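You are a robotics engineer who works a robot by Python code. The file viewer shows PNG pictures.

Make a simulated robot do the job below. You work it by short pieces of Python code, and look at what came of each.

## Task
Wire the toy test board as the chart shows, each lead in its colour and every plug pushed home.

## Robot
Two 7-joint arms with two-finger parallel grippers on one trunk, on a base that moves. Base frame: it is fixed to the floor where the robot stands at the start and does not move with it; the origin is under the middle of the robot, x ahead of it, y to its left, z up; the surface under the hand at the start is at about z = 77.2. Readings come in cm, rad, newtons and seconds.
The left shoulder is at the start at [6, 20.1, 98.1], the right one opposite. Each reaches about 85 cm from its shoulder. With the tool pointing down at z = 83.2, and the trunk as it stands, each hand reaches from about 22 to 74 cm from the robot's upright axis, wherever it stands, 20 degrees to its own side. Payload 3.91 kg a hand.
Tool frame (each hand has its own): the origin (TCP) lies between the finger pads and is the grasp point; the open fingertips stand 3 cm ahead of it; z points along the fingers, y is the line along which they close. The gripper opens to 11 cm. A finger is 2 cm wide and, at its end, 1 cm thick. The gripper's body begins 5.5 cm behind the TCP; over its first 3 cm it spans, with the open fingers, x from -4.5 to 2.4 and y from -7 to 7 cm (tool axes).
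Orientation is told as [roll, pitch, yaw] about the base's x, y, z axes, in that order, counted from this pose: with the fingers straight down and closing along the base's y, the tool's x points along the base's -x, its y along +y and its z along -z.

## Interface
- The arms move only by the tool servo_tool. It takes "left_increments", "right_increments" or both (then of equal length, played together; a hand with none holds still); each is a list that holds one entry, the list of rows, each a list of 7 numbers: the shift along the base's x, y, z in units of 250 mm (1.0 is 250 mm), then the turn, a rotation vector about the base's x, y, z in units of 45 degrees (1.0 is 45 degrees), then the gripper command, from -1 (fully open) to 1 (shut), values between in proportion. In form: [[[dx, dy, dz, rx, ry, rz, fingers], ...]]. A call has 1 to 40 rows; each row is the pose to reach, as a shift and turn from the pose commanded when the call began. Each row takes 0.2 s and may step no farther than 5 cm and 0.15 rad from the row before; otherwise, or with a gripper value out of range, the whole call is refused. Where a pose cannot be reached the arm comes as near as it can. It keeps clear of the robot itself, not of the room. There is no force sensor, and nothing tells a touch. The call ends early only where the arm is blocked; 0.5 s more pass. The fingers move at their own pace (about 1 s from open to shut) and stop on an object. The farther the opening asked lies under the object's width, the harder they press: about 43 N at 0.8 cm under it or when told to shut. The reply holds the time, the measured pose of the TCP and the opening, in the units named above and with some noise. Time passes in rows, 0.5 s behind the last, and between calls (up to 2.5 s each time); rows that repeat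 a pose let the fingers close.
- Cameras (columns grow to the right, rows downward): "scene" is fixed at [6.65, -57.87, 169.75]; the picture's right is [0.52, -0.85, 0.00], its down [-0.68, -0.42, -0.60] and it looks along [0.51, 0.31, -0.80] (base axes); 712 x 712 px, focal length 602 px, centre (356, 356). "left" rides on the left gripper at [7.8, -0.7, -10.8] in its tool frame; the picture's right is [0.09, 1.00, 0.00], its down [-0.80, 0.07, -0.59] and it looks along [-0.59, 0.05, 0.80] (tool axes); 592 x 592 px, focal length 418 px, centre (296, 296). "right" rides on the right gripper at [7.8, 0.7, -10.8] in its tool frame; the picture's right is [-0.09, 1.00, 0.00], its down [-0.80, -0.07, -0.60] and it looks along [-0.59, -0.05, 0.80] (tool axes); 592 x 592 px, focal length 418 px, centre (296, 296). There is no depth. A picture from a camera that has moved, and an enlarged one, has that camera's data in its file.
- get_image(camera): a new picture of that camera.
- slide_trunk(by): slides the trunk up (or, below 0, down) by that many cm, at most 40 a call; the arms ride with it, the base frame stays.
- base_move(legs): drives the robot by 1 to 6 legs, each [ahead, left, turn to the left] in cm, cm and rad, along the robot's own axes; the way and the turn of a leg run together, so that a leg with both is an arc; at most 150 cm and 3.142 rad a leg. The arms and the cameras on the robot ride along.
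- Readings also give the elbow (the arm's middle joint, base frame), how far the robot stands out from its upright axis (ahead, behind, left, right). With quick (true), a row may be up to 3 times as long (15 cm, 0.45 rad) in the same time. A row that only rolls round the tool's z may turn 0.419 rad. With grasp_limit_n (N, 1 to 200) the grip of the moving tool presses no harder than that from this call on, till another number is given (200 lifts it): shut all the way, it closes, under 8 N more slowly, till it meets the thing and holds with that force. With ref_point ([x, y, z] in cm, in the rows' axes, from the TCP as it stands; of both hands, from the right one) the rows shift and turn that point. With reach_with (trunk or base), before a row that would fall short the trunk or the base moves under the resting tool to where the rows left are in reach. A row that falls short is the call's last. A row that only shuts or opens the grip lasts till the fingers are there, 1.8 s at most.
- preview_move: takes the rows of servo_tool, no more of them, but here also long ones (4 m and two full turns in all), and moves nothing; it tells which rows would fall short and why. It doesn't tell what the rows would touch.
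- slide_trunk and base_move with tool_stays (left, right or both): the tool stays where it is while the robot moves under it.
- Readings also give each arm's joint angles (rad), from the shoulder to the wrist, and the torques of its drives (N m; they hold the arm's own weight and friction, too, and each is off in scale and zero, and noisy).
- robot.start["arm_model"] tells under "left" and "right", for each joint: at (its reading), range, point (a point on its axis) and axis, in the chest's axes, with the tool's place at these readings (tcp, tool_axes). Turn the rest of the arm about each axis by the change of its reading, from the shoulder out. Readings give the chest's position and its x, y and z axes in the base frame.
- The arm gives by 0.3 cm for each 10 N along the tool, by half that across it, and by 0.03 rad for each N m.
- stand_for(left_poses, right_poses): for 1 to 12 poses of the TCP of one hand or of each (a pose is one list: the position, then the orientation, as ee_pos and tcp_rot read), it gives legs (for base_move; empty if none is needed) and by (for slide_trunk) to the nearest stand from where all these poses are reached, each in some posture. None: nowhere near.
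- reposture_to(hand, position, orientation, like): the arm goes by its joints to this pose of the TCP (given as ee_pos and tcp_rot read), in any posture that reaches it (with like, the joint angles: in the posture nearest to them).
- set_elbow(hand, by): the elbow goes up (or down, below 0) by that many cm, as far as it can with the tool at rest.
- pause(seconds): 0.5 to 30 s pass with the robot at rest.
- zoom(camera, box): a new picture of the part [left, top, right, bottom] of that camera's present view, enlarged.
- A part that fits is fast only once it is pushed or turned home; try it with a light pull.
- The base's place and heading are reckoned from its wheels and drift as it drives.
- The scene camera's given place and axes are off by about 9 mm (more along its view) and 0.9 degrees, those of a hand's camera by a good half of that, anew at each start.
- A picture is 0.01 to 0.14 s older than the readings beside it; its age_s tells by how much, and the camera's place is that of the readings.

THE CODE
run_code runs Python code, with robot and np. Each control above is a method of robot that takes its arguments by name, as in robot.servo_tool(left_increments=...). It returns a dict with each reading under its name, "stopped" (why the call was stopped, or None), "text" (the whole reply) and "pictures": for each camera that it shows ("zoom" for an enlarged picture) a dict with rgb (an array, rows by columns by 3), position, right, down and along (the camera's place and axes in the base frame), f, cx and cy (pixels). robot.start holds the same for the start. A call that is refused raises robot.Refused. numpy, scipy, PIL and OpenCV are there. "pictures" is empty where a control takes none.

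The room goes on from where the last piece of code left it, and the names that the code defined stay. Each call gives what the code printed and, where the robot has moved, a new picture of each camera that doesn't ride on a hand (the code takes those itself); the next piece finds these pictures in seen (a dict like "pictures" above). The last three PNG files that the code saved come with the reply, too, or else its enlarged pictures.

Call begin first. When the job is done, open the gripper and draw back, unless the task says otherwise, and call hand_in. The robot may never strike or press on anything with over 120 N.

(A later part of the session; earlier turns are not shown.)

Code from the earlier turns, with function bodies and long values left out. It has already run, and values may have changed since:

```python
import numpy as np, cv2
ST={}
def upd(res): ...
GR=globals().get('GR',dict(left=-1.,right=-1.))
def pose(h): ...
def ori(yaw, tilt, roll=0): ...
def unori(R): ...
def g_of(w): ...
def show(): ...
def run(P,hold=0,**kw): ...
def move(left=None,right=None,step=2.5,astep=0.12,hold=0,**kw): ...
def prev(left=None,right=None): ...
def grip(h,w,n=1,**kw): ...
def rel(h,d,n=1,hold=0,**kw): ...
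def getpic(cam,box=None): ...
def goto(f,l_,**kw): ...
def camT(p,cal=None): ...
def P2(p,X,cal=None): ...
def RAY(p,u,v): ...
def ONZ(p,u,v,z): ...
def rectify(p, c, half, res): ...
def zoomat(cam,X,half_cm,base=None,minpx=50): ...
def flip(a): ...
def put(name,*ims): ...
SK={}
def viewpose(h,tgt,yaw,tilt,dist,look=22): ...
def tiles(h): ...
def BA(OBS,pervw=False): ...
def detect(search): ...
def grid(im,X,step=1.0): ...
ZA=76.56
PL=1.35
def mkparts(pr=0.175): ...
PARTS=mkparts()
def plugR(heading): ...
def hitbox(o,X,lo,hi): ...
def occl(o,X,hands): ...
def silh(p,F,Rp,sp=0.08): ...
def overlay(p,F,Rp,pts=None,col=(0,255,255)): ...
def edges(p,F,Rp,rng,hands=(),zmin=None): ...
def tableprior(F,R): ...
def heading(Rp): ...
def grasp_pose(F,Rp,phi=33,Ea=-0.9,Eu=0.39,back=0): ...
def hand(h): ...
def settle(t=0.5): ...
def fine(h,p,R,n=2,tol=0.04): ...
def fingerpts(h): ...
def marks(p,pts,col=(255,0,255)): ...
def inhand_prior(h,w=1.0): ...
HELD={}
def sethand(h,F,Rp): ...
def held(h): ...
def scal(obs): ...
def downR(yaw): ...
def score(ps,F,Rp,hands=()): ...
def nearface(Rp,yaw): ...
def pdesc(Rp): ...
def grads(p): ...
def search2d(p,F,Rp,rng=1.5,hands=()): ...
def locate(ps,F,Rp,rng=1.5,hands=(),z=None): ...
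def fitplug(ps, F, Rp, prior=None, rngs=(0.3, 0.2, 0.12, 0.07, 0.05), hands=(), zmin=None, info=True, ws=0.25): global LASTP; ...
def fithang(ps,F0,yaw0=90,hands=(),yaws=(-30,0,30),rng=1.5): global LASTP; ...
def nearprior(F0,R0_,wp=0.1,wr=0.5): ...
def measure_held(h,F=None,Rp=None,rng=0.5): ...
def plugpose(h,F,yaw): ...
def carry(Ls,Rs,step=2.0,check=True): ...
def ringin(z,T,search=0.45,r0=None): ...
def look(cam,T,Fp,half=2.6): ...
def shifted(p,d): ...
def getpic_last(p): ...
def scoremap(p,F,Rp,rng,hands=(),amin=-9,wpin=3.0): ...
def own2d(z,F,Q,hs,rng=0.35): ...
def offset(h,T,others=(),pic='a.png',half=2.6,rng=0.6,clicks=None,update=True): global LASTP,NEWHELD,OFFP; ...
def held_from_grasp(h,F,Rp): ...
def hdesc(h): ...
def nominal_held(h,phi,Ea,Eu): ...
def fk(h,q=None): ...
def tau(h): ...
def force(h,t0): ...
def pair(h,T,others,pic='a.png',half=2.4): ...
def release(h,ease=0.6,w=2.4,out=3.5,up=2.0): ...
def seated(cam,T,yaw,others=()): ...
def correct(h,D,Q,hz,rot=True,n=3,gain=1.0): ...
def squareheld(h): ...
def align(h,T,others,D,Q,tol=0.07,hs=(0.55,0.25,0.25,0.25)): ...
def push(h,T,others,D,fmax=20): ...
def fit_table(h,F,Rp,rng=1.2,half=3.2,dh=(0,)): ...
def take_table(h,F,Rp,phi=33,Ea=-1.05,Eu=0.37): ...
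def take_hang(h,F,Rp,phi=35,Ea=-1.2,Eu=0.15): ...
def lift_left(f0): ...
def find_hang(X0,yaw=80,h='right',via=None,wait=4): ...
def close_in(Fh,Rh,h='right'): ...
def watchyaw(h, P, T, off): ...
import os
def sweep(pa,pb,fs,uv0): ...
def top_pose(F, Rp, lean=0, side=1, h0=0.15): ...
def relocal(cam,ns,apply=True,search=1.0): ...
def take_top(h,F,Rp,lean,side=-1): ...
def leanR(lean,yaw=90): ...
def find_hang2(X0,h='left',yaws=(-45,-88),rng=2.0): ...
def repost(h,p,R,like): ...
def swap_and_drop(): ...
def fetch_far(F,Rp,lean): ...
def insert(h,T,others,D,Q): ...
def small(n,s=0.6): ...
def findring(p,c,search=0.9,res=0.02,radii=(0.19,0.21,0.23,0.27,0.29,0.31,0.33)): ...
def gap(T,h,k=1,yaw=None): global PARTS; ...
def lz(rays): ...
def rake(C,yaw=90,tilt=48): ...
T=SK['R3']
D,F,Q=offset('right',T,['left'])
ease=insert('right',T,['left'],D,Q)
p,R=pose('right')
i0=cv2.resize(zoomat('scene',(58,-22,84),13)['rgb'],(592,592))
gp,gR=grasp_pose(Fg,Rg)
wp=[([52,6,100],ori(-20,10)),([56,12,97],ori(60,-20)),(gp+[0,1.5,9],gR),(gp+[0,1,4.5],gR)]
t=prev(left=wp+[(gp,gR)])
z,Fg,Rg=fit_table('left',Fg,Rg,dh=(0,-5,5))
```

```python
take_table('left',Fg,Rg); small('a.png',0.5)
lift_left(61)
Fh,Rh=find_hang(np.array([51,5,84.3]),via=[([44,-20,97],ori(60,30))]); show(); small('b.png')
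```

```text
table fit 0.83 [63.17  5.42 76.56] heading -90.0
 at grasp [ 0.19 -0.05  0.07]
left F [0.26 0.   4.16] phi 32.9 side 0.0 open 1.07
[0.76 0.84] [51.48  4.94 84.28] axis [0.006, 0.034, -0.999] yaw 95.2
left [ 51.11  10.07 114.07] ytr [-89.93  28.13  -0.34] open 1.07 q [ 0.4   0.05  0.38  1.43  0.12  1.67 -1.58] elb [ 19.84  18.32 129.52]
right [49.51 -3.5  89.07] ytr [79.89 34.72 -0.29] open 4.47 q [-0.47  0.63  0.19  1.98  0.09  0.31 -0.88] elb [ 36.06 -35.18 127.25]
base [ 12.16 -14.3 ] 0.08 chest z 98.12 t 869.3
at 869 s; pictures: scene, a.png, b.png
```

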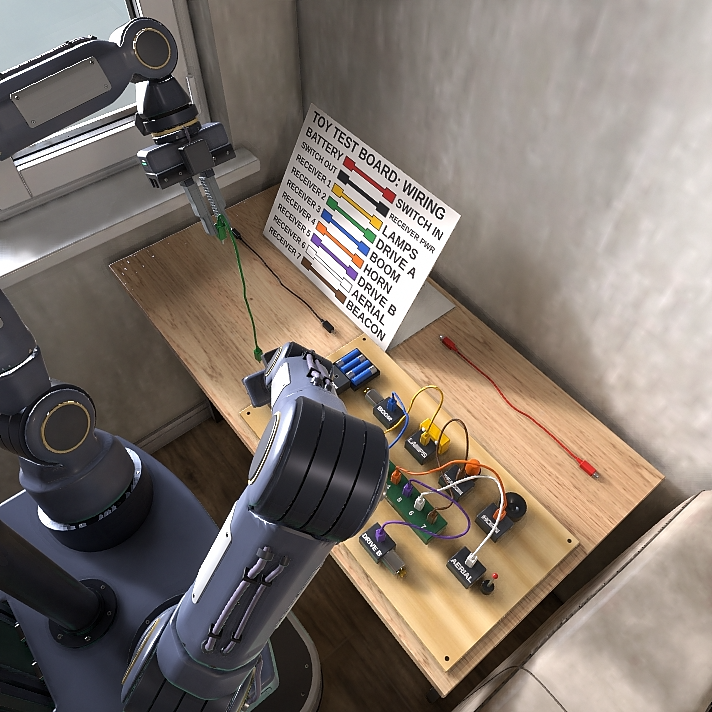

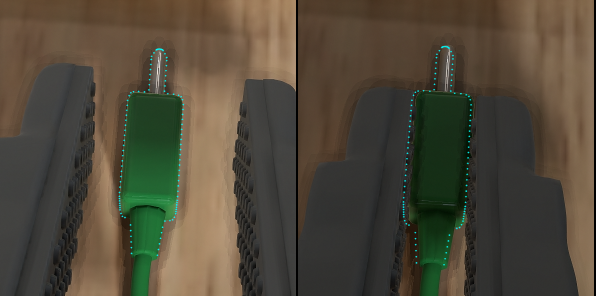

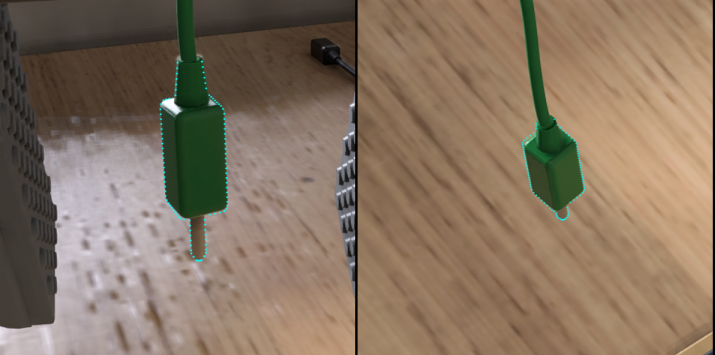

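```python
close_in(Fh,Rh); os.remove('a.png')
T=SK['R2']; P=(44,-5.5,88); y=watchyaw('left',P,T,19); print(y)
carry([((51,8,104),-90),((49,6,98),-90),((46,2,93),-85),((44,-3,90),y),(P,y)],
      [((50,-4,88),85),((47,-12,91),60),((49,-17,90),25),((53,-20,88),2),(T+[0,0,5.5],0)])
move(right=plugpose('right',T+[0,0,3.6],0),step=0.7,hold=1); settle()
put('b.png',flip(zoomat('right',T+[0,0,2.5],5)['rgb']),flip(zoomat('left',T+[0,0,3],6)['rgb'])); show()
D,F,Q=offset('right',T,['left'],half=3.0); hdesc('right'); small('a.png',0.7)
```

```text
fit n 146 inl 0.99 shifts [[0.0, 0.0]]
[51.34  5.06 84.4 ] axis [0.005, 0.02, -1.0] yaw 98.0
 at grasp [-0.02  0.26  0.08]
right F [0.69 0.   4.08] phi 35.4 side 0.0 open 1.06
-82.00325610459446
spans [20.0, 19.4, 19.5, 19.3, 19.5]
left [43.68 -3.48 91.51] ytr [-82.2   33.    -0.06] open 1.07 q [ 0.31  0.09  0.42  2.32  0.28  0.66 -1.56] elb [ 21.64  18.42 129.26]
right [ 54.79 -20.11  87.07] ytr [-0.1  35.47 -0.06] open 1.06 q [-1.3   0.76 -0.92  2.22 -0.77  0.05  1.31] elb [ 24.05 -21.69 129.06]
base [ 12.16 -14.3 ] 0.08 chest z 98.1 t 881.6
  right ring 0.94 seen-map [-0.2  -0.17  0.  ]
  left ring 0.90 seen-map [-0.22  0.07  0.  ]
 fit n 147 inl 0.89 shifts [[0.0, -0.01], [0.0, 0.01]]
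 tip-hole [-0.002, 0.135, 2.329] axis [-0.02, 0.009, -1.0] | readings [-0.03, -0.1, 2.37] own [-0.02, 0.12, 2.34] t 0.05 sc 0.72 0.68
right F [0.78 0.06 4.19] phi 36.6 side 0.6 open 1.06
at 882 s; pictures: scene, b.png, a.png
```

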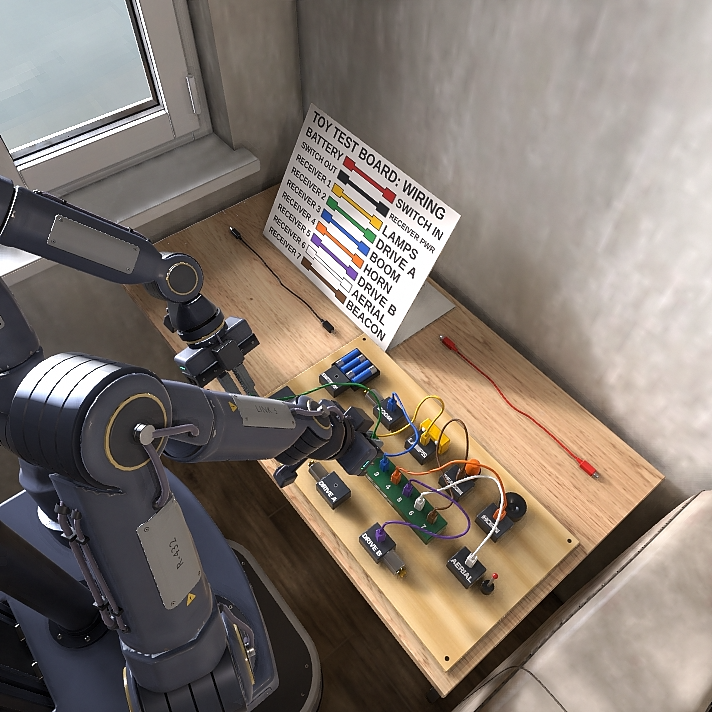

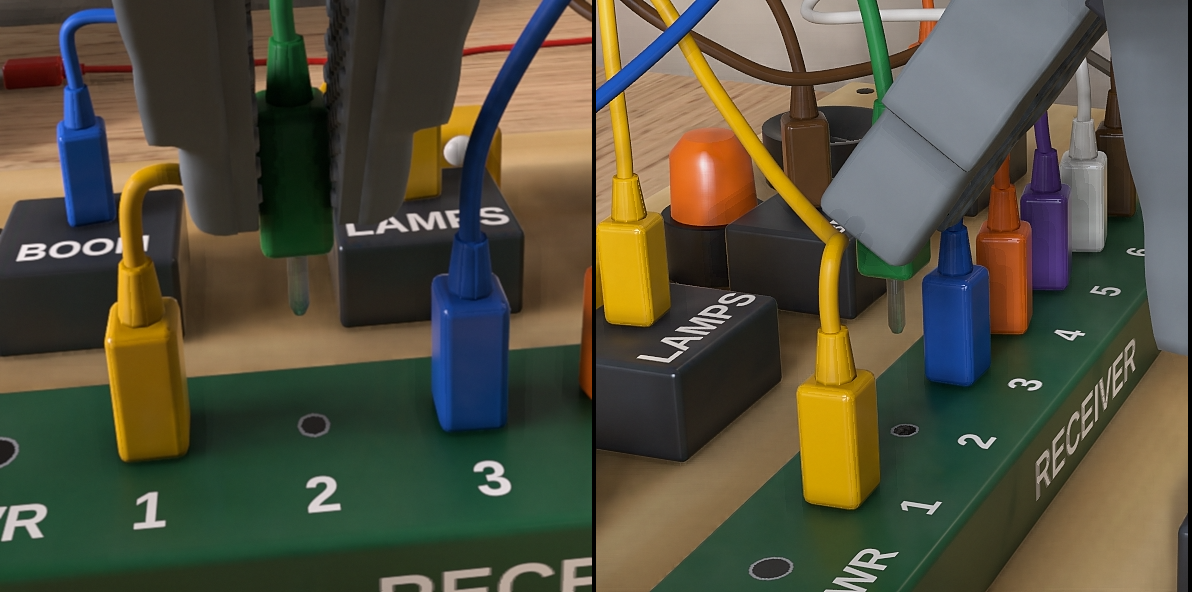

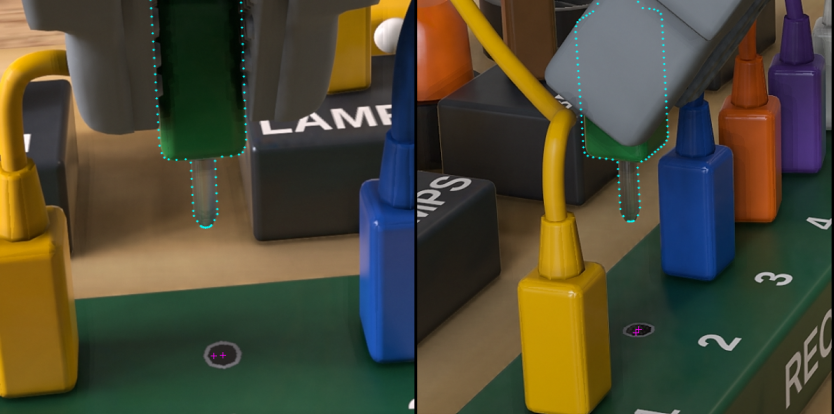

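```python
print(robot.set_elbow.__doc__ if hasattr(robot.set_elbow,'__doc__') else '')
upd(robot.set_elbow(hand='right',by=-2.5)); show()
D,F,Q=offset('right',T,['left'],half=3.0,rng=0.3)
squareheld('right'); correct('right',D,Q,1.0); settle()
D,F,Q=offset('right',T,['left'],rng=0.3); hdesc('right'); show()
```

```text
None
left [43.71 -3.56 91.61] ytr [-82.14  32.95  -0.11] open 1.07 q [ 0.31  0.09  0.43  2.32  0.28  0.66 -1.56] elb [ 21.08  18.42 129.48]
right [ 54.84 -20.18  86.89] ytr [-0.1  35.47  0.06] open 1.06 q [-0.27  0.55  0.34  2.22 -1.67  0.74  1.93] elb [ 35.33 -39.97 126.71]
base [ 12.16 -14.3 ] 0.08 chest z 98.03 t 884.0
  right ring 0.93 seen-map [-0.2  -0.16  0.  ]
  left ring 0.90 seen-map [-0.24  0.08  0.  ]
 fit n 144 inl 0.88 shifts [[0.0, -0.01], [0.0, 0.01]]
 tip-hole [-0.047, 0.105, 2.304] axis [-0.025, 0.012, -1.0] | readings [-0.01, -0.08, 2.04] own [0.05, 0.09, 2.22] t -0.12 sc 0.72 0.69
  right ring 0.95 seen-map [-0.32 -0.21  0.  ]
  left ring 0.91 seen-map [-0.22  0.08  0.  ]
 fit n 153 inl 0.94 shifts [[0.0, -0.0], [0.0, 0.0]]
 tip-hole [-0.016, 0.092, 1.036] axis [0.021, 0.012, -1.0] | readings [-0.15, -0.07, 1.14] own [-0.16, 0.09, 1.09] t 0.13 sc 0.68 0.59
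right F [0.91 0.04 4.22] phi 35.6 side 0.5 open 1.06
left [43.7  -3.55 91.63] ytr [-82.14  32.95   0.  ] open 1.07 q [ 0.31  0.09  0.43  2.32  0.28  0.66 -1.56] elb [ 21.08  18.42 129.48]
right [ 54.69 -20.2   85.79] ytr [-0.32 36.78  0.23] open 1.06 q [-0.27  0.59  0.32  2.25 -1.79  0.76  2.05] elb [ 36.57 -39.25 126.1 ]
base [ 12.16 -14.3 ] 0.08 chest z 98.04 t 885.8
at 886 s; pictures: scene, a.png
```

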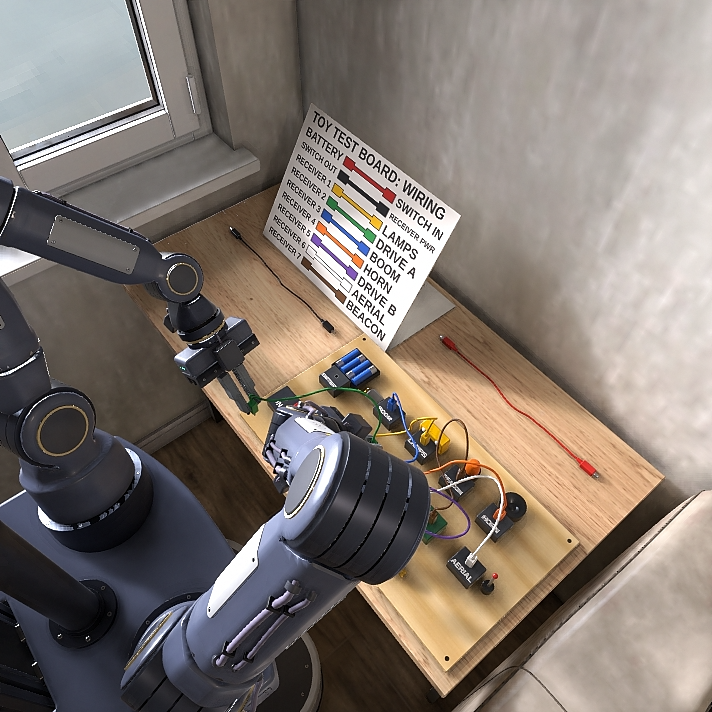

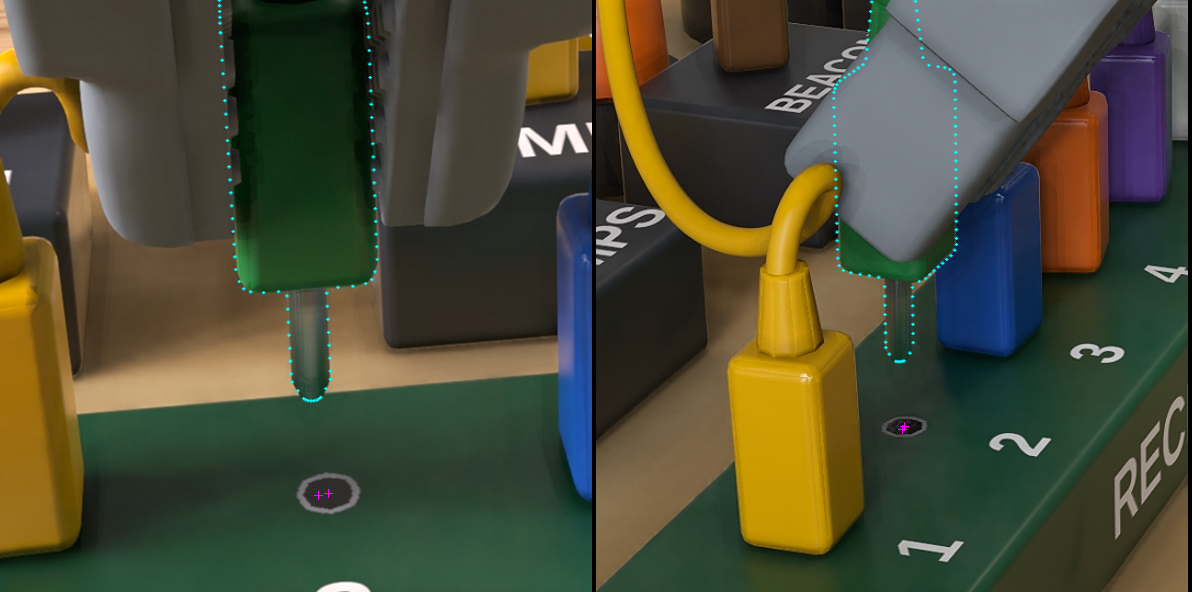

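```python
rel('right',[0,-0.08,1.2],n=3); rel('right',[-2.4,0,0],n=5); settle()
i0=flip(zoomat('left',T+[0,0,2.5],3.6)['rgb'])
rel('right',[0,0,-1.8],n=5); settle()
i1=flip(zoomat('left',T+[0,0,2.5],3.6)['rgb']); put('a.png',i0,i1); put('b.png',flip(zoomat('right',T+[0,0,2],3.6)['rgb']))
```

```text
at 890 s; pictures: scene, a.png, b.png
```

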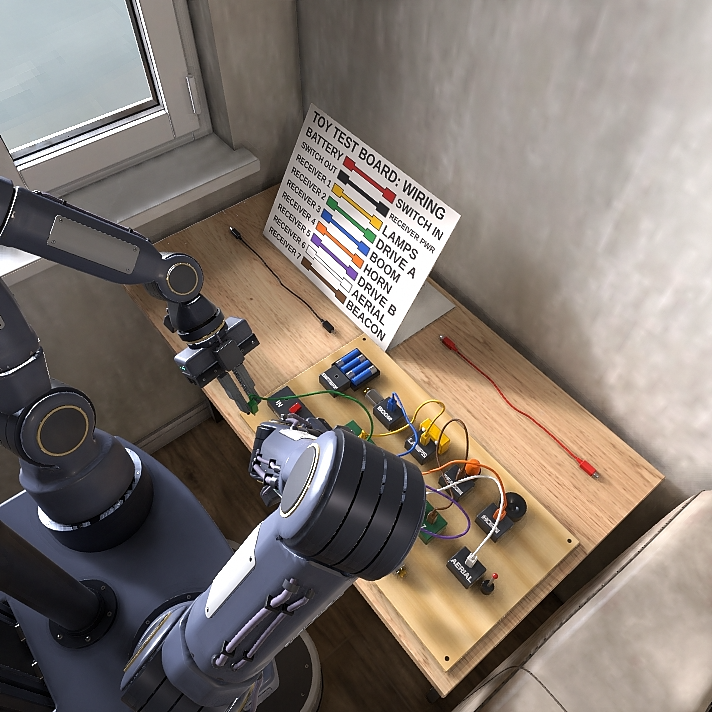

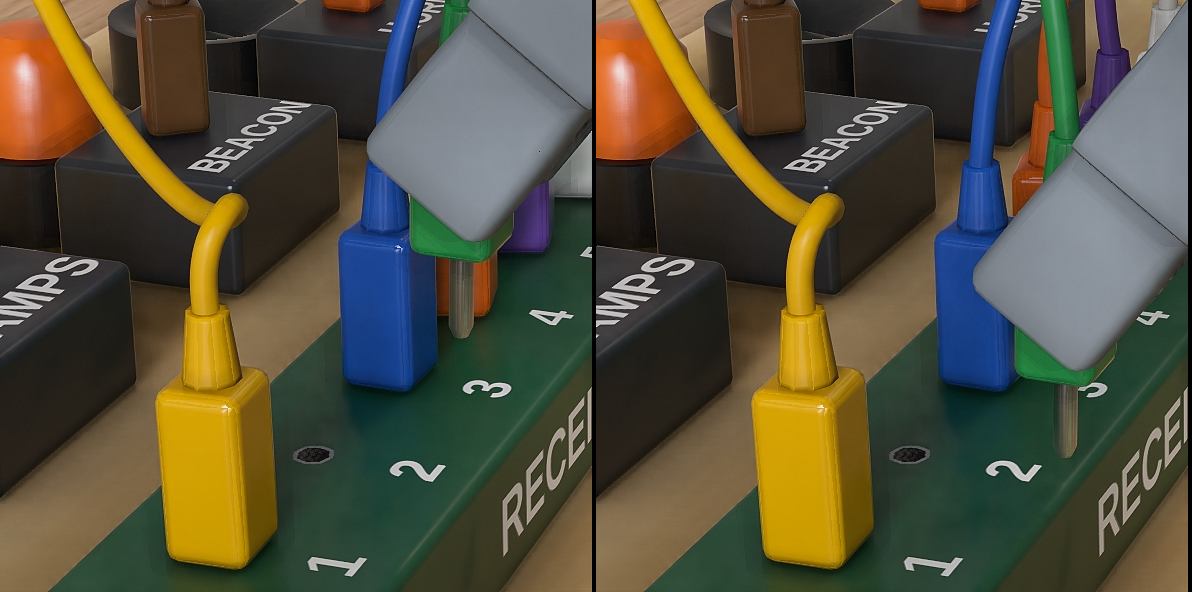

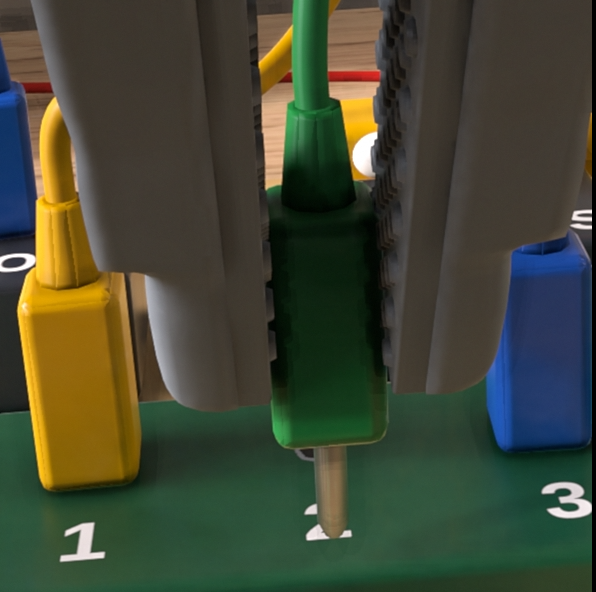

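```python
rel('right',[2.35,0.03,0],n=8,hold=1); settle()
D,F,Q=offset('right',T,['left'],rng=0.3); hdesc('right')
```

```text
right ring 0.92 seen-map [-0.26 -0.19  0.  ]
  left ring 0.89 seen-map [-0.23  0.07  0.  ]
 fit n 160 inl 0.86 shifts [[0.0, -0.0], [0.0, 0.0]]
 tip-hole [-0.007, -0.011, 0.348] axis [0.017, 0.008, -1.0] | readings [-0.14, -0.19, 0.02] own [-0.03, -0.01, 0.36] t 0.03 sc 0.62 0.57
right F [0.74 0.03 4.1 ] phi 35.9 side 0.4 open 1.06
at 893 s; pictures: scene, a.png
```

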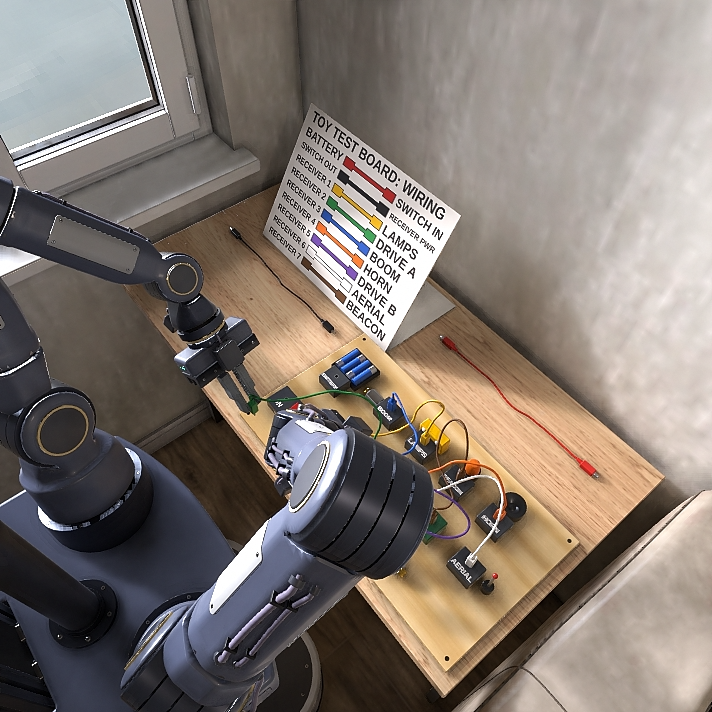

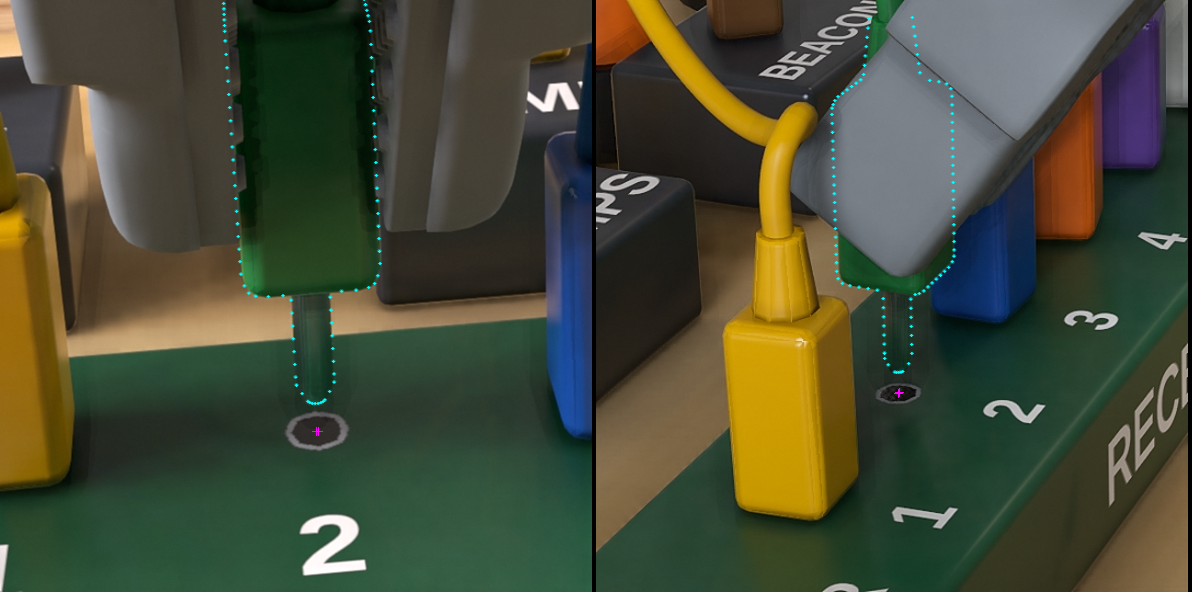

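```python
ease=push('right',T,['left'],D); print(ease); small('a.png')
if ease: g,im=gap(T,'right')
```

```text
cmd 0.85 went 0.67 of 1.70 force [ 1.  2. -2.]
  cmd 1.20 went 0.94 of 1.70 force [ 2.  1. -3.]
  cmd 1.60 went 1.18 of 1.70 force [ 1.  1. -7.]
  cmd 2.00 went 1.64 of 1.70 force [  1.   3. -11.]
  cmd 2.25 went 1.69 of 1.70 force [  0.   2. -13.]
  cmd 2.50 went 1.70 of 1.70 force [  3.   3. -22.]
0.7976252695508292
 gap 0.010 tilt [ 0.05 -0.  ] reg 39 [ 3.1 -1.2]
at 898 s; pictures: scene, b.png, a.png
```

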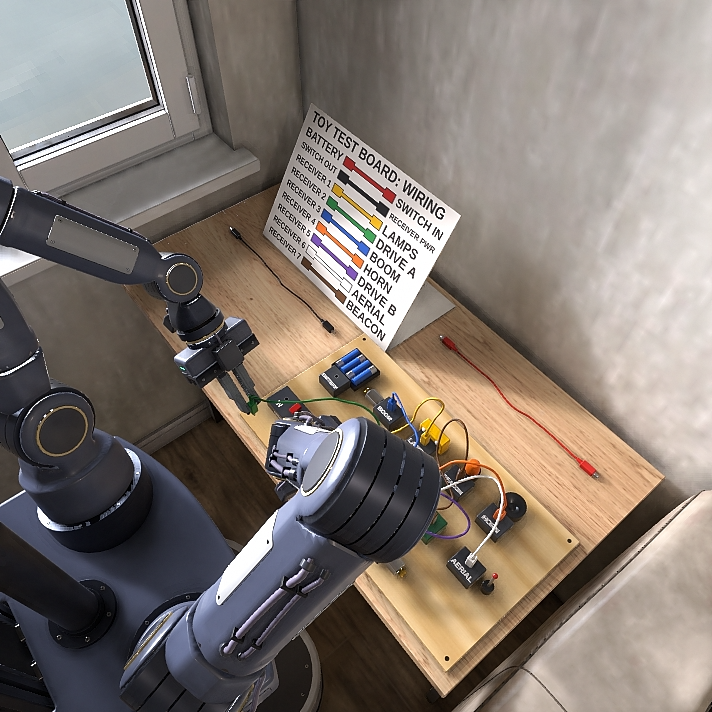

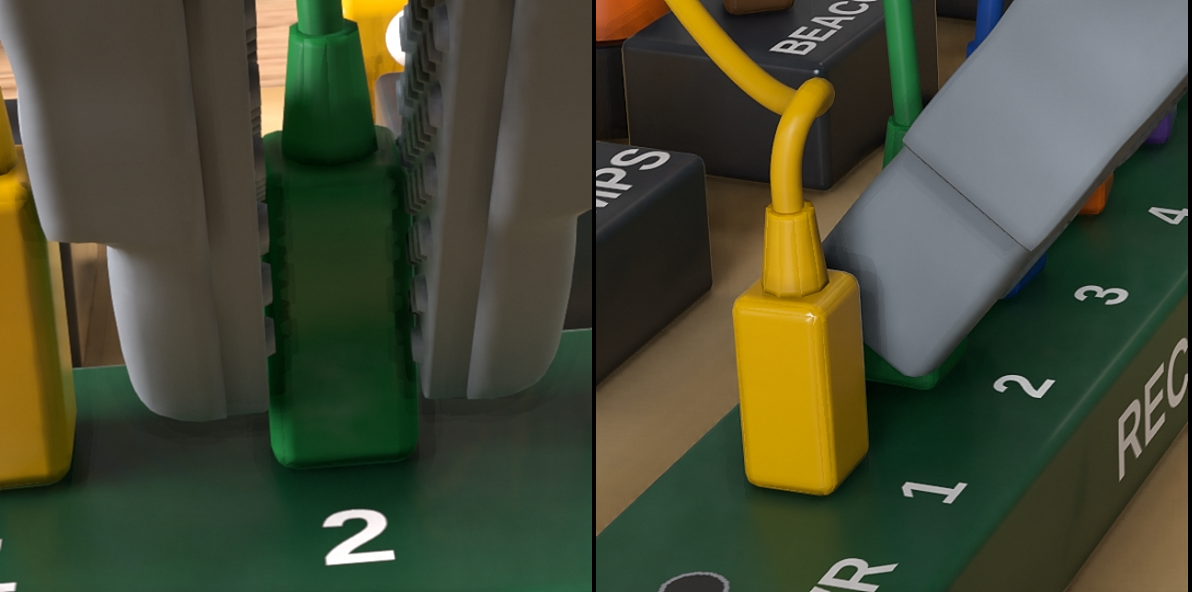

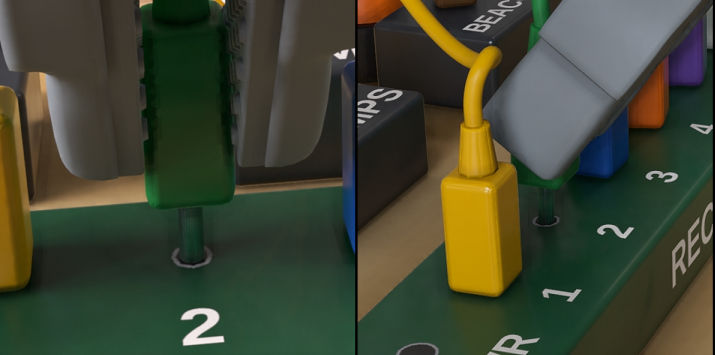

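```python
release('right',ease=0.7,w=1.55,out=3.4,up=1.2)
T=SK['DA']; p,R=pose('right')
w=viewpose('right',T,62,36,38,look=23); print(w[0])
move(right=[(p+[-3,-2,4],None),(p+[-7,-10,9],ori(25,35))]); GR['right']=g_of(8); move(right=w)
move(left=[plugpose('left',(44,-12,93),-80),plugpose('left',(46,-22,93),-75),plugpose('left',(48,-22,88),-75),plugpose('left',T+[0,0,5],-75)],step=1.5)
move(left=plugpose('left',T+[0,0,PL+1.0],-75),step=0.7,hold=1); settle(); show()
D,F,Q=offset('left',T,['right']); hdesc('left')
```

```text
[ 39.93 -38.14  95.02]
left [ 48.12 -18.23  85.82] ytr [-75.1   32.89   0.23] open 1.07 q [-0.19  0.59  0.35  2.17 -0.38  0.2  -0.5 ] elb [ 36.45  12.11 125.78]
right [ 39.89 -38.    95.01] ytr [61.96 35.92  0.17] open 8.05 q [-0.76 -0.56 -0.89  2.35 -0.24  0.92 -1.12] elb [  5.49 -55.79 120.81]
base [ 12.16 -14.3 ] 0.08 chest z 98.26 t 911.7
  left ring 0.90 seen-map [-0.05 -0.17  0.  ]
  right ring 0.95 seen-map [-0.12 -0.05  0.  ]
 fit n 176 inl 0.80 shifts [[0.0, 0.0], [0.0, -0.0]]
 tip-hole [0.099, 0.316, 1.307] axis [-0.012, -0.024, -1.0] | readings [0.0, 0.03, 1.23] own [0.17, 0.12, 1.14] t -0.27 sc 0.58 0.65
left F [0.37 0.11 3.91] phi 31.8 side -1.2 open 1.07
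at 912 s; pictures: scene, a.png
```

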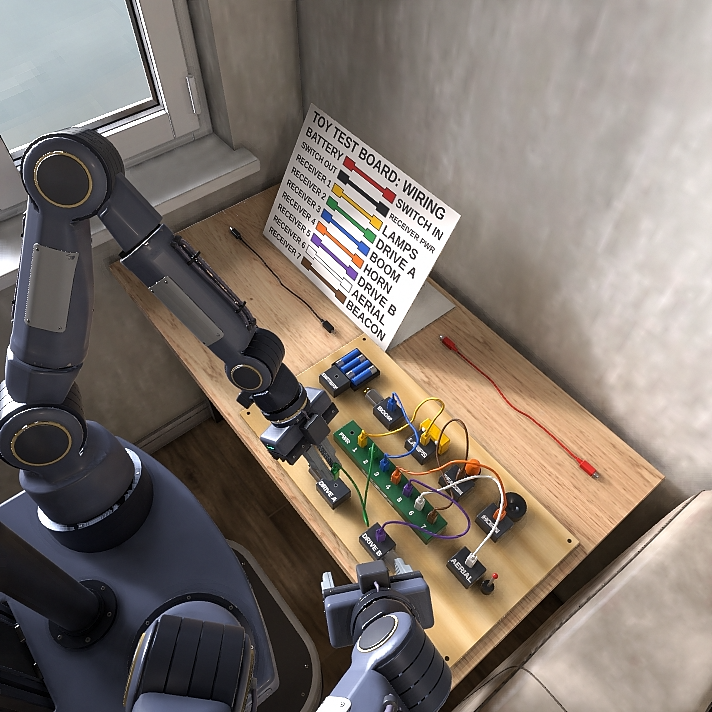

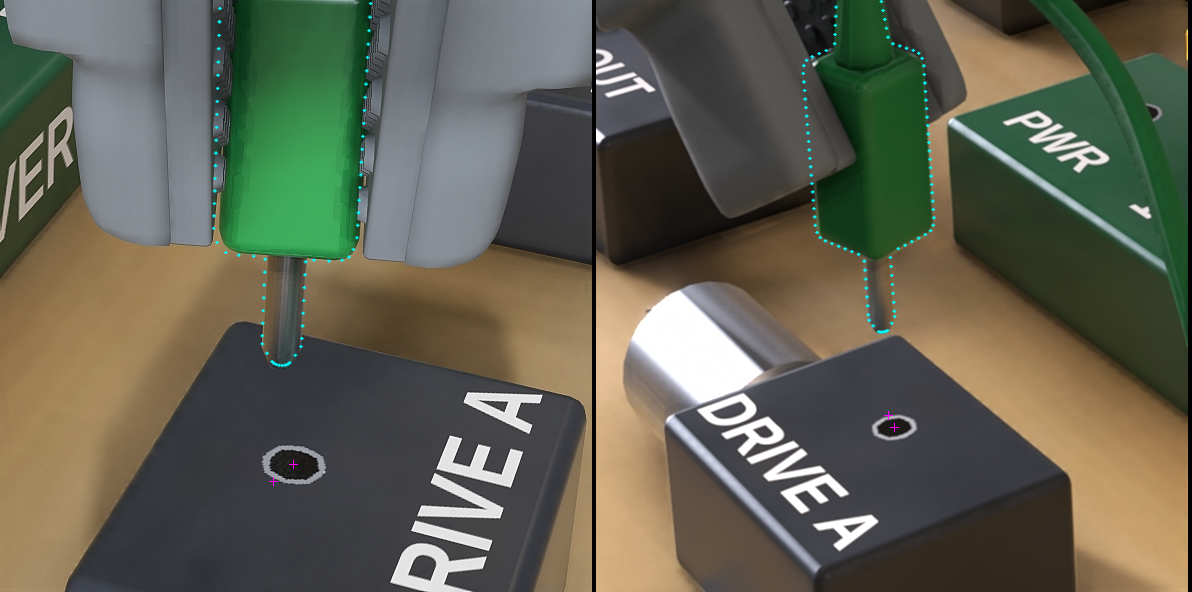

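```python
ease=insert('left',T,['right'],D,Q); print(ease)
```

```text
left ring 0.88 seen-map [-0.04 -0.19  0.  ]
  right ring 0.94 seen-map [-0.12 -0.05  0.  ]
 fit n 190 inl 0.77 shifts [[0.0, 0.0], [0.0, -0.0]]
 tip-hole [-0.018, -0.038, 0.621] axis [-0.018, -0.002, -1.0] | readings [-0.09, -0.03, 0.79] own [-0.03, 0.05, 0.65] t 0.10 sc 0.53 0.58
  left ring 0.84 seen-map [-0.01 -0.24  0.  ]
  right ring 0.89 seen-map [-0.12 -0.06  0.  ]
 fit n 190 inl 0.74 shifts [[0.0, 0.0], [0.0, -0.0]]
 tip-hole [0.031, 0.025, 0.196] axis [-0.008, 0.015, -1.0] | readings [-0.12, -0.18, 0.19] own [0.04, -0.1, 0.14] t -0.11 sc 0.48 0.54
  cmd 0.70 went 0.58 of 1.55 force [ 1. -2. -4.]
  cmd 1.05 went 1.03 of 1.55 force [ 0. -1. -5.]
  cmd 1.45 went 1.24 of 1.55 force [  1.  -2. -11.]
  cmd 1.85 went 1.59 of 1.55 force [  2.  -3. -11.]
  cmd 2.10 went 1.61 of 1.55 force [  1.  -3. -16.]
  cmd 2.35 went 1.62 of 1.55 force [  1.  -2. -18.]
  cmd 2.60 went 1.55 of 1.55 force [  2.  -3. -24.]
 gap 0.020 tilt [0.02 0.05] reg 35 [-7.8 -1.3]
1.0464179416437474
at 920 s; pictures: scene, c.png
```

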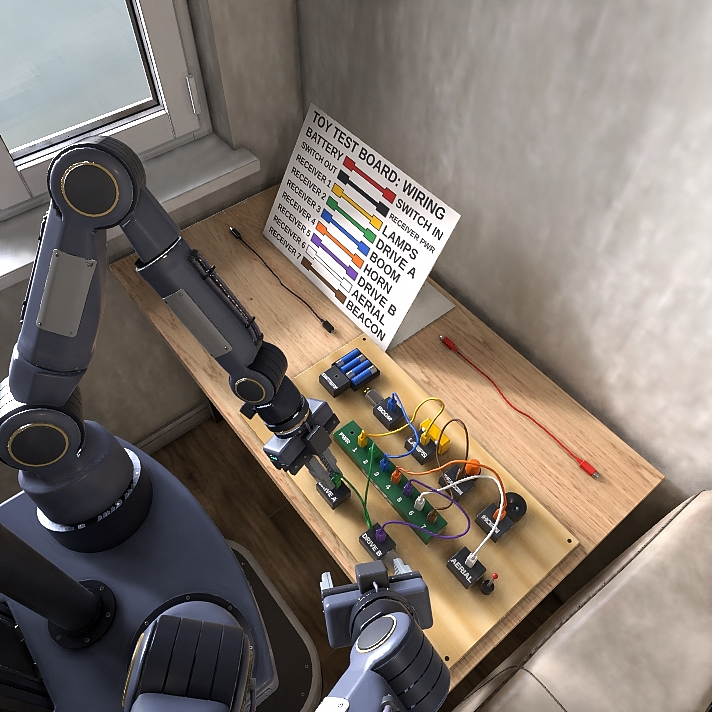

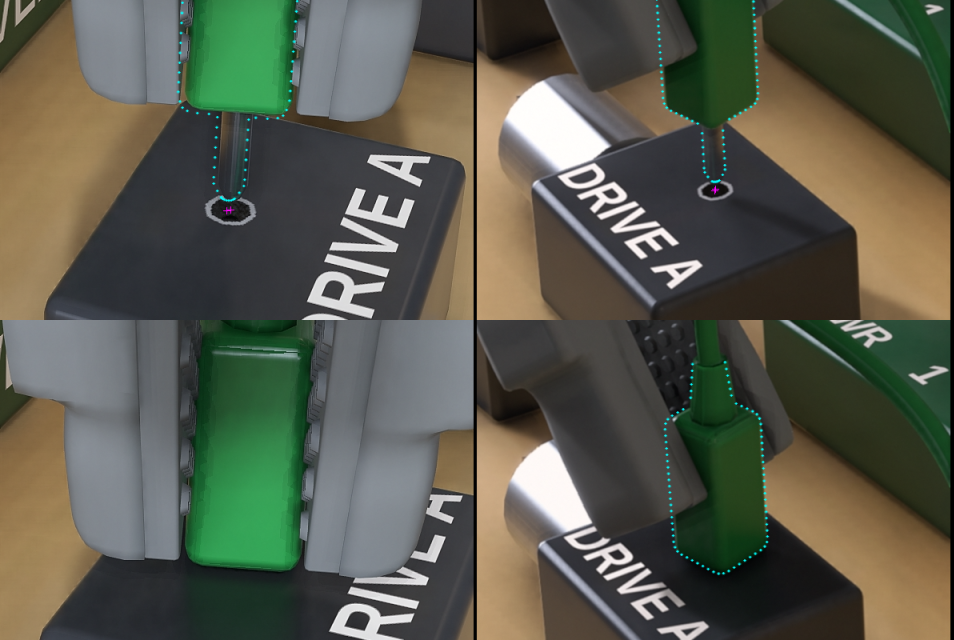

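```python
release('left',ease=0.85,w=2.2,out=3.0,up=3.0)
s1=getpic('scene'); o,d=RAY(s1,461,215); print('chart top',o+d*(-3.3-o[1])/d[1])
p,R=pose('left'); GR['left']=g_of(3.0)
Fk,Rk=np.array([68.8,6.5,ZA]),plugR(-90)
gp,gR=top_pose(Fk,Rk,10,-1); print(gp,gR[:,2],'body end',gp+gR@np.array([0,-7,-5.5]),gp+gR@np.array([0,7,-5.5]))
wp=[(p+[-1,5,7],None),([50,4,98],ori(-20,10)),([58,8,95],gR),(gp-6*gR[:,2],gR)]
t=prev(left=wp+[(gp,gR)]); print(t); assert t.startswith('every')
move(left=wp,right=[([40,-36,102],ori(50,25))],step=3); settle(); show()
z=zoomat('left',Fk+[0,1,0],3.2); put('a.png',grid(*rectify(z,(68.8,7.3,ZA),(1.4,2.8),0.006)))
```

```text
chart top [ 88.58  -3.3  102.31]
[68.3   7.8  79.39] [ 0.17  0.   -0.98] body end [74.24  7.8  86.03] [60.45  7.8  83.6 ]
every row is in reach
left [67.23  7.78 85.43] ytr [89.86 -0.06 -9.8 ] open 2.95 q [ 0.11  0.67  0.19  1.57 -0.64  0.85  1.98] elb [ 39.12  17.36 122.41]
right [ 40.08 -35.98 101.84] ytr [50.1  25.1  -0.06] open 8.05 q [-0.56 -0.49 -0.36  2.23 -0.26  1.11 -0.62] elb [  4.69 -52.48 123.6 ]
base [ 12.16 -14.3 ] 0.08 chest z 98.2 t 931.4
at 931 s; pictures: scene, a.png
```

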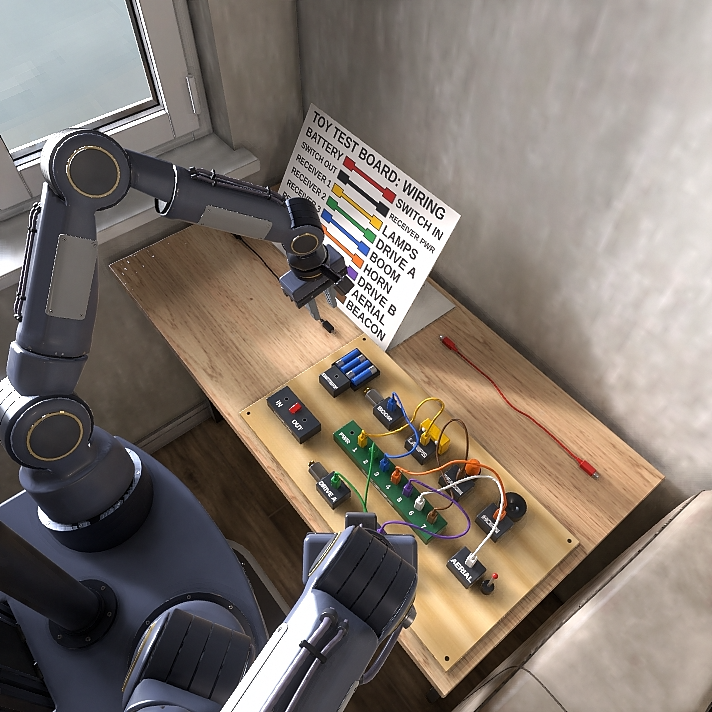

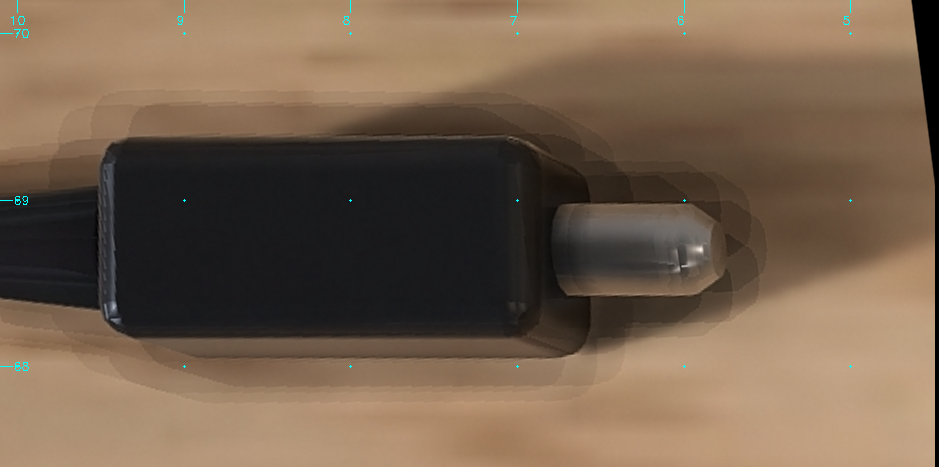

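```python
def setmodel(power):
    global PL,PARTS
    PL=0.95 if power else 1.35; P=mkparts(0.275 if power else 0.175)
    if power:
        th=np.linspace(0,2*np.pi,20,endpoint=False); ring=lambda a,q:np.stack([np.full(20,a),q*np.cos(th),q*np.sin(th)],1)
        P[1]=np.vstack([ring(0,0.275),ring(PL-0.2,0.275),ring(PL,0.17)])
    PARTS=P
setmodel(True)
z,Fk,Rk=fit_table('left',Fk,Rk); i0=flip(overlay(z,Fk,Rk))
i1=take_top('left',Fk,Rk,10); assert 0.9<ST['left_opening']<1.3
R=ori(88,0)
move(left=[([62,8.6,82],R),([56.5,9.2,81.5],R)],step=1.0)
p,_=pose('left'); dz=held('left')[0][2]-ZA; print('plug above table',dz)
move(left=(p-[0,0,dz-0.05],R),step=0.4,hold=1); Fk=held('left')[0]; Fk[2]=ZA
grip('left',3.2); HELD.pop('left',None); settle()
move(left=(p+[0,0,4.5],R),step=1.5)
z,Fk,Rk=fit_table('left',Fk,plugR(-92),dh=(0,-8,8)); put('a.png',i0,flip(overlay(z,Fk,Rk))); small('a.png',0.7)
```

```text
table fit 0.62 [68.7   6.74 76.56] heading -90.0
 table fit 0.56 [68.64  6.78 76.56] heading -90.1
 at grasp [-0.07  0.01 -0.03]
open 1.04
open 1.04
plug above table 2.2516136172410484
 table fit 0.60 [56.22  7.8  76.56] heading -93.6
at 944 s; pictures: scene, a.png
```

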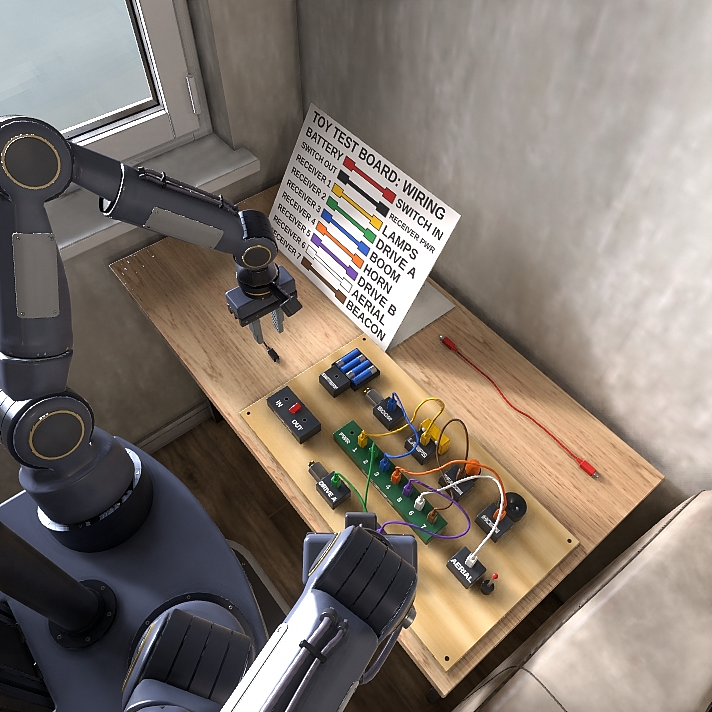

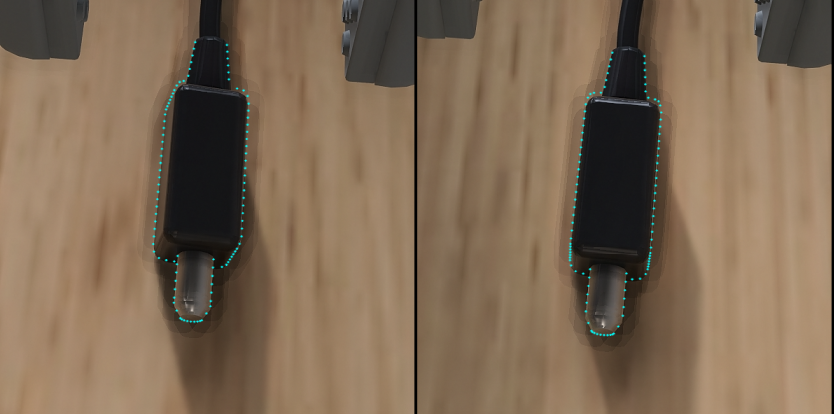

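```python
gp,gR=grasp_pose(Fk,Rk); GR['left']=g_of(3.5)
move(left=[([56,12,91],ori(87,-28)),(gp+[0,1.5,9],gR),(gp+[0,1,4.5],gR)]); settle()
z,Fk,Rk=fit_table('left',Fk,Rk)
take_table('left',Fk,Rk,Ea=-1.15); small('a.png',0.5)
lift_left(59); move(left=([51,13,118],ori(-90,28)),step=1.0)
Fh,Rh=find_hang(np.array([51.2,8,88.3]),via=[([44,-20,101],ori(60,30))]); show(); small('b.png')
```

```text
table fit 0.58 [56.28  7.74 76.56] heading -93.6
 table fit 0.57 [56.27  7.88 76.56] heading -93.4
 at grasp [-0.08  0.11 -0.08]
left F [0.42 0.   4.27] phi 33.0 side 0.0 open 1.08
[0.24 0.22] [52.77  7.43 88.52] axis [-0.012, -0.009, -1.0] yaw 123.1
left [ 51.25  13.1  117.8 ] ytr [-90.05  28.02  -0.23] open 1.08 q [ 0.48  0.09  0.45  1.24  0.1   1.83 -1.58] elb [ 20.9   18.9  129.21]
right [49.66 -0.51 93.32] ytr [79.89 34.84 -0.  ] open 4.54 q [-0.69  0.59  0.02  1.87  0.25  0.45 -0.92] elb [ 32.86 -32.74 128.45]
base [ 12.16 -14.3 ] 0.08 chest z 98.14 t 977.6
at 978 s; pictures: scene, a.png, b.png
```

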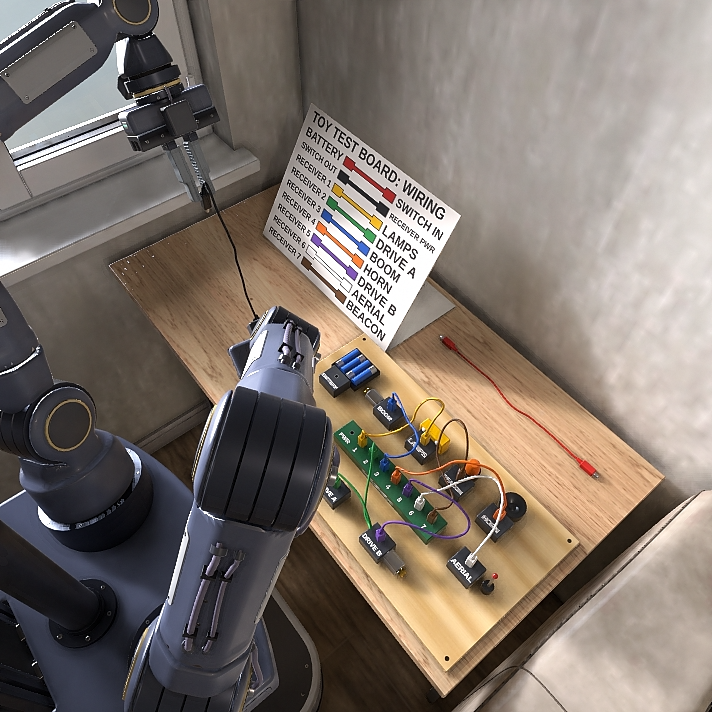

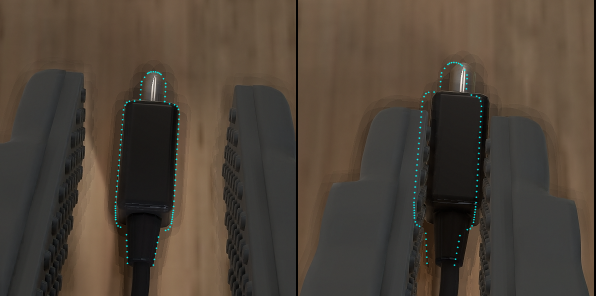

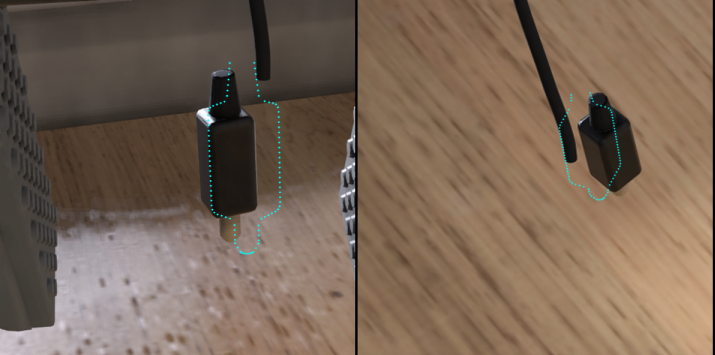

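```python
ims=[]
for i in range(4):
    settle(2.5 if i==0 else 0.6); ims.append(cv2.resize(flip(zoomat('right',np.array([52,8,90.]),4)['rgb']),(296,296)))
put('a.png',*ims)
```

```text
at 987 s; pictures: scene, a.png
```

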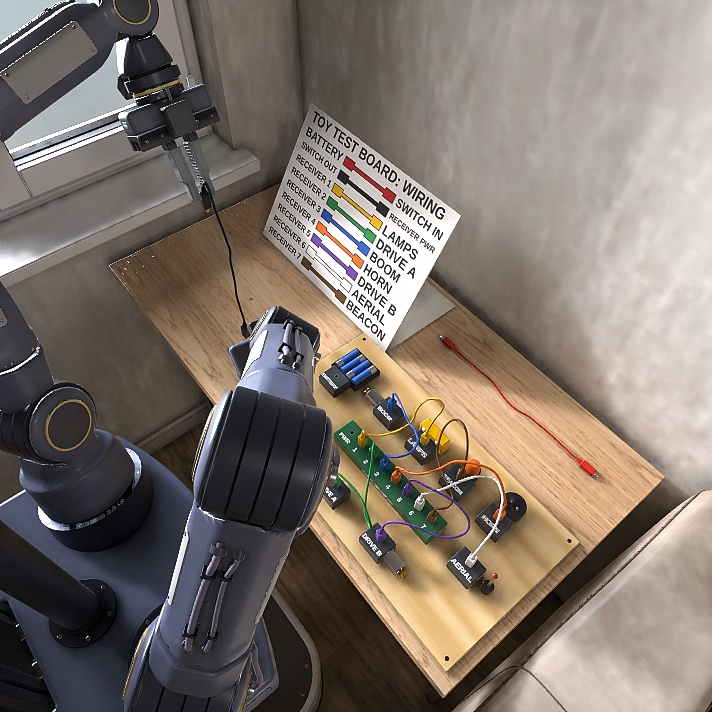

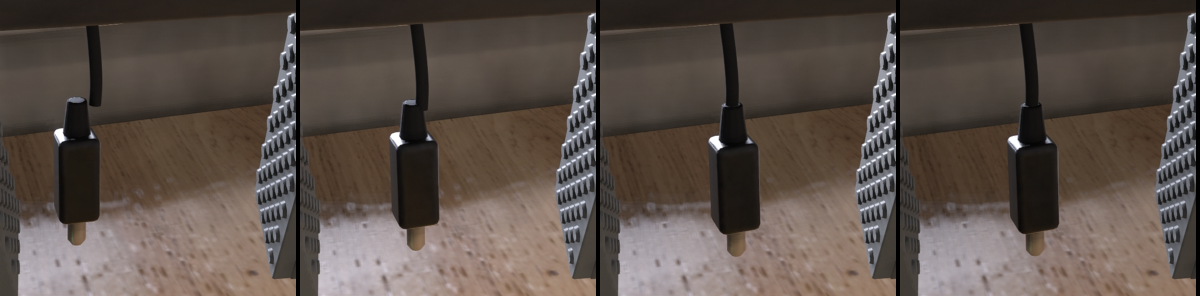

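```python
settle(12)
Fh,Rh=find_hang2(np.array([51.3,8,88.2]),h='right',yaws=(40,80)); show(); small('b.png')
```

```text
[0.96 0.75] [51.58  8.53 87.65] axis [-0.017, 0.046, -0.999] yaw 93.0
left [ 51.25  13.09 117.8 ] ytr [-90.05  28.02  -0.23] open 1.08 q [ 0.48  0.09  0.45  1.24  0.1   1.83 -1.58] elb [ 20.63  18.98 129.53]
right [49.83 -0.82 93.05] ytr [80.18 35.18 -0.29] open 5.54 q [-0.66  0.59  0.04  1.89  0.26  0.43 -0.94] elb [ 33.13 -33.06 128.43]
base [ 12.16 -14.3 ] 0.08 chest z 98.17 t 1005.9
at 1006 s; pictures: scene, b.png
```

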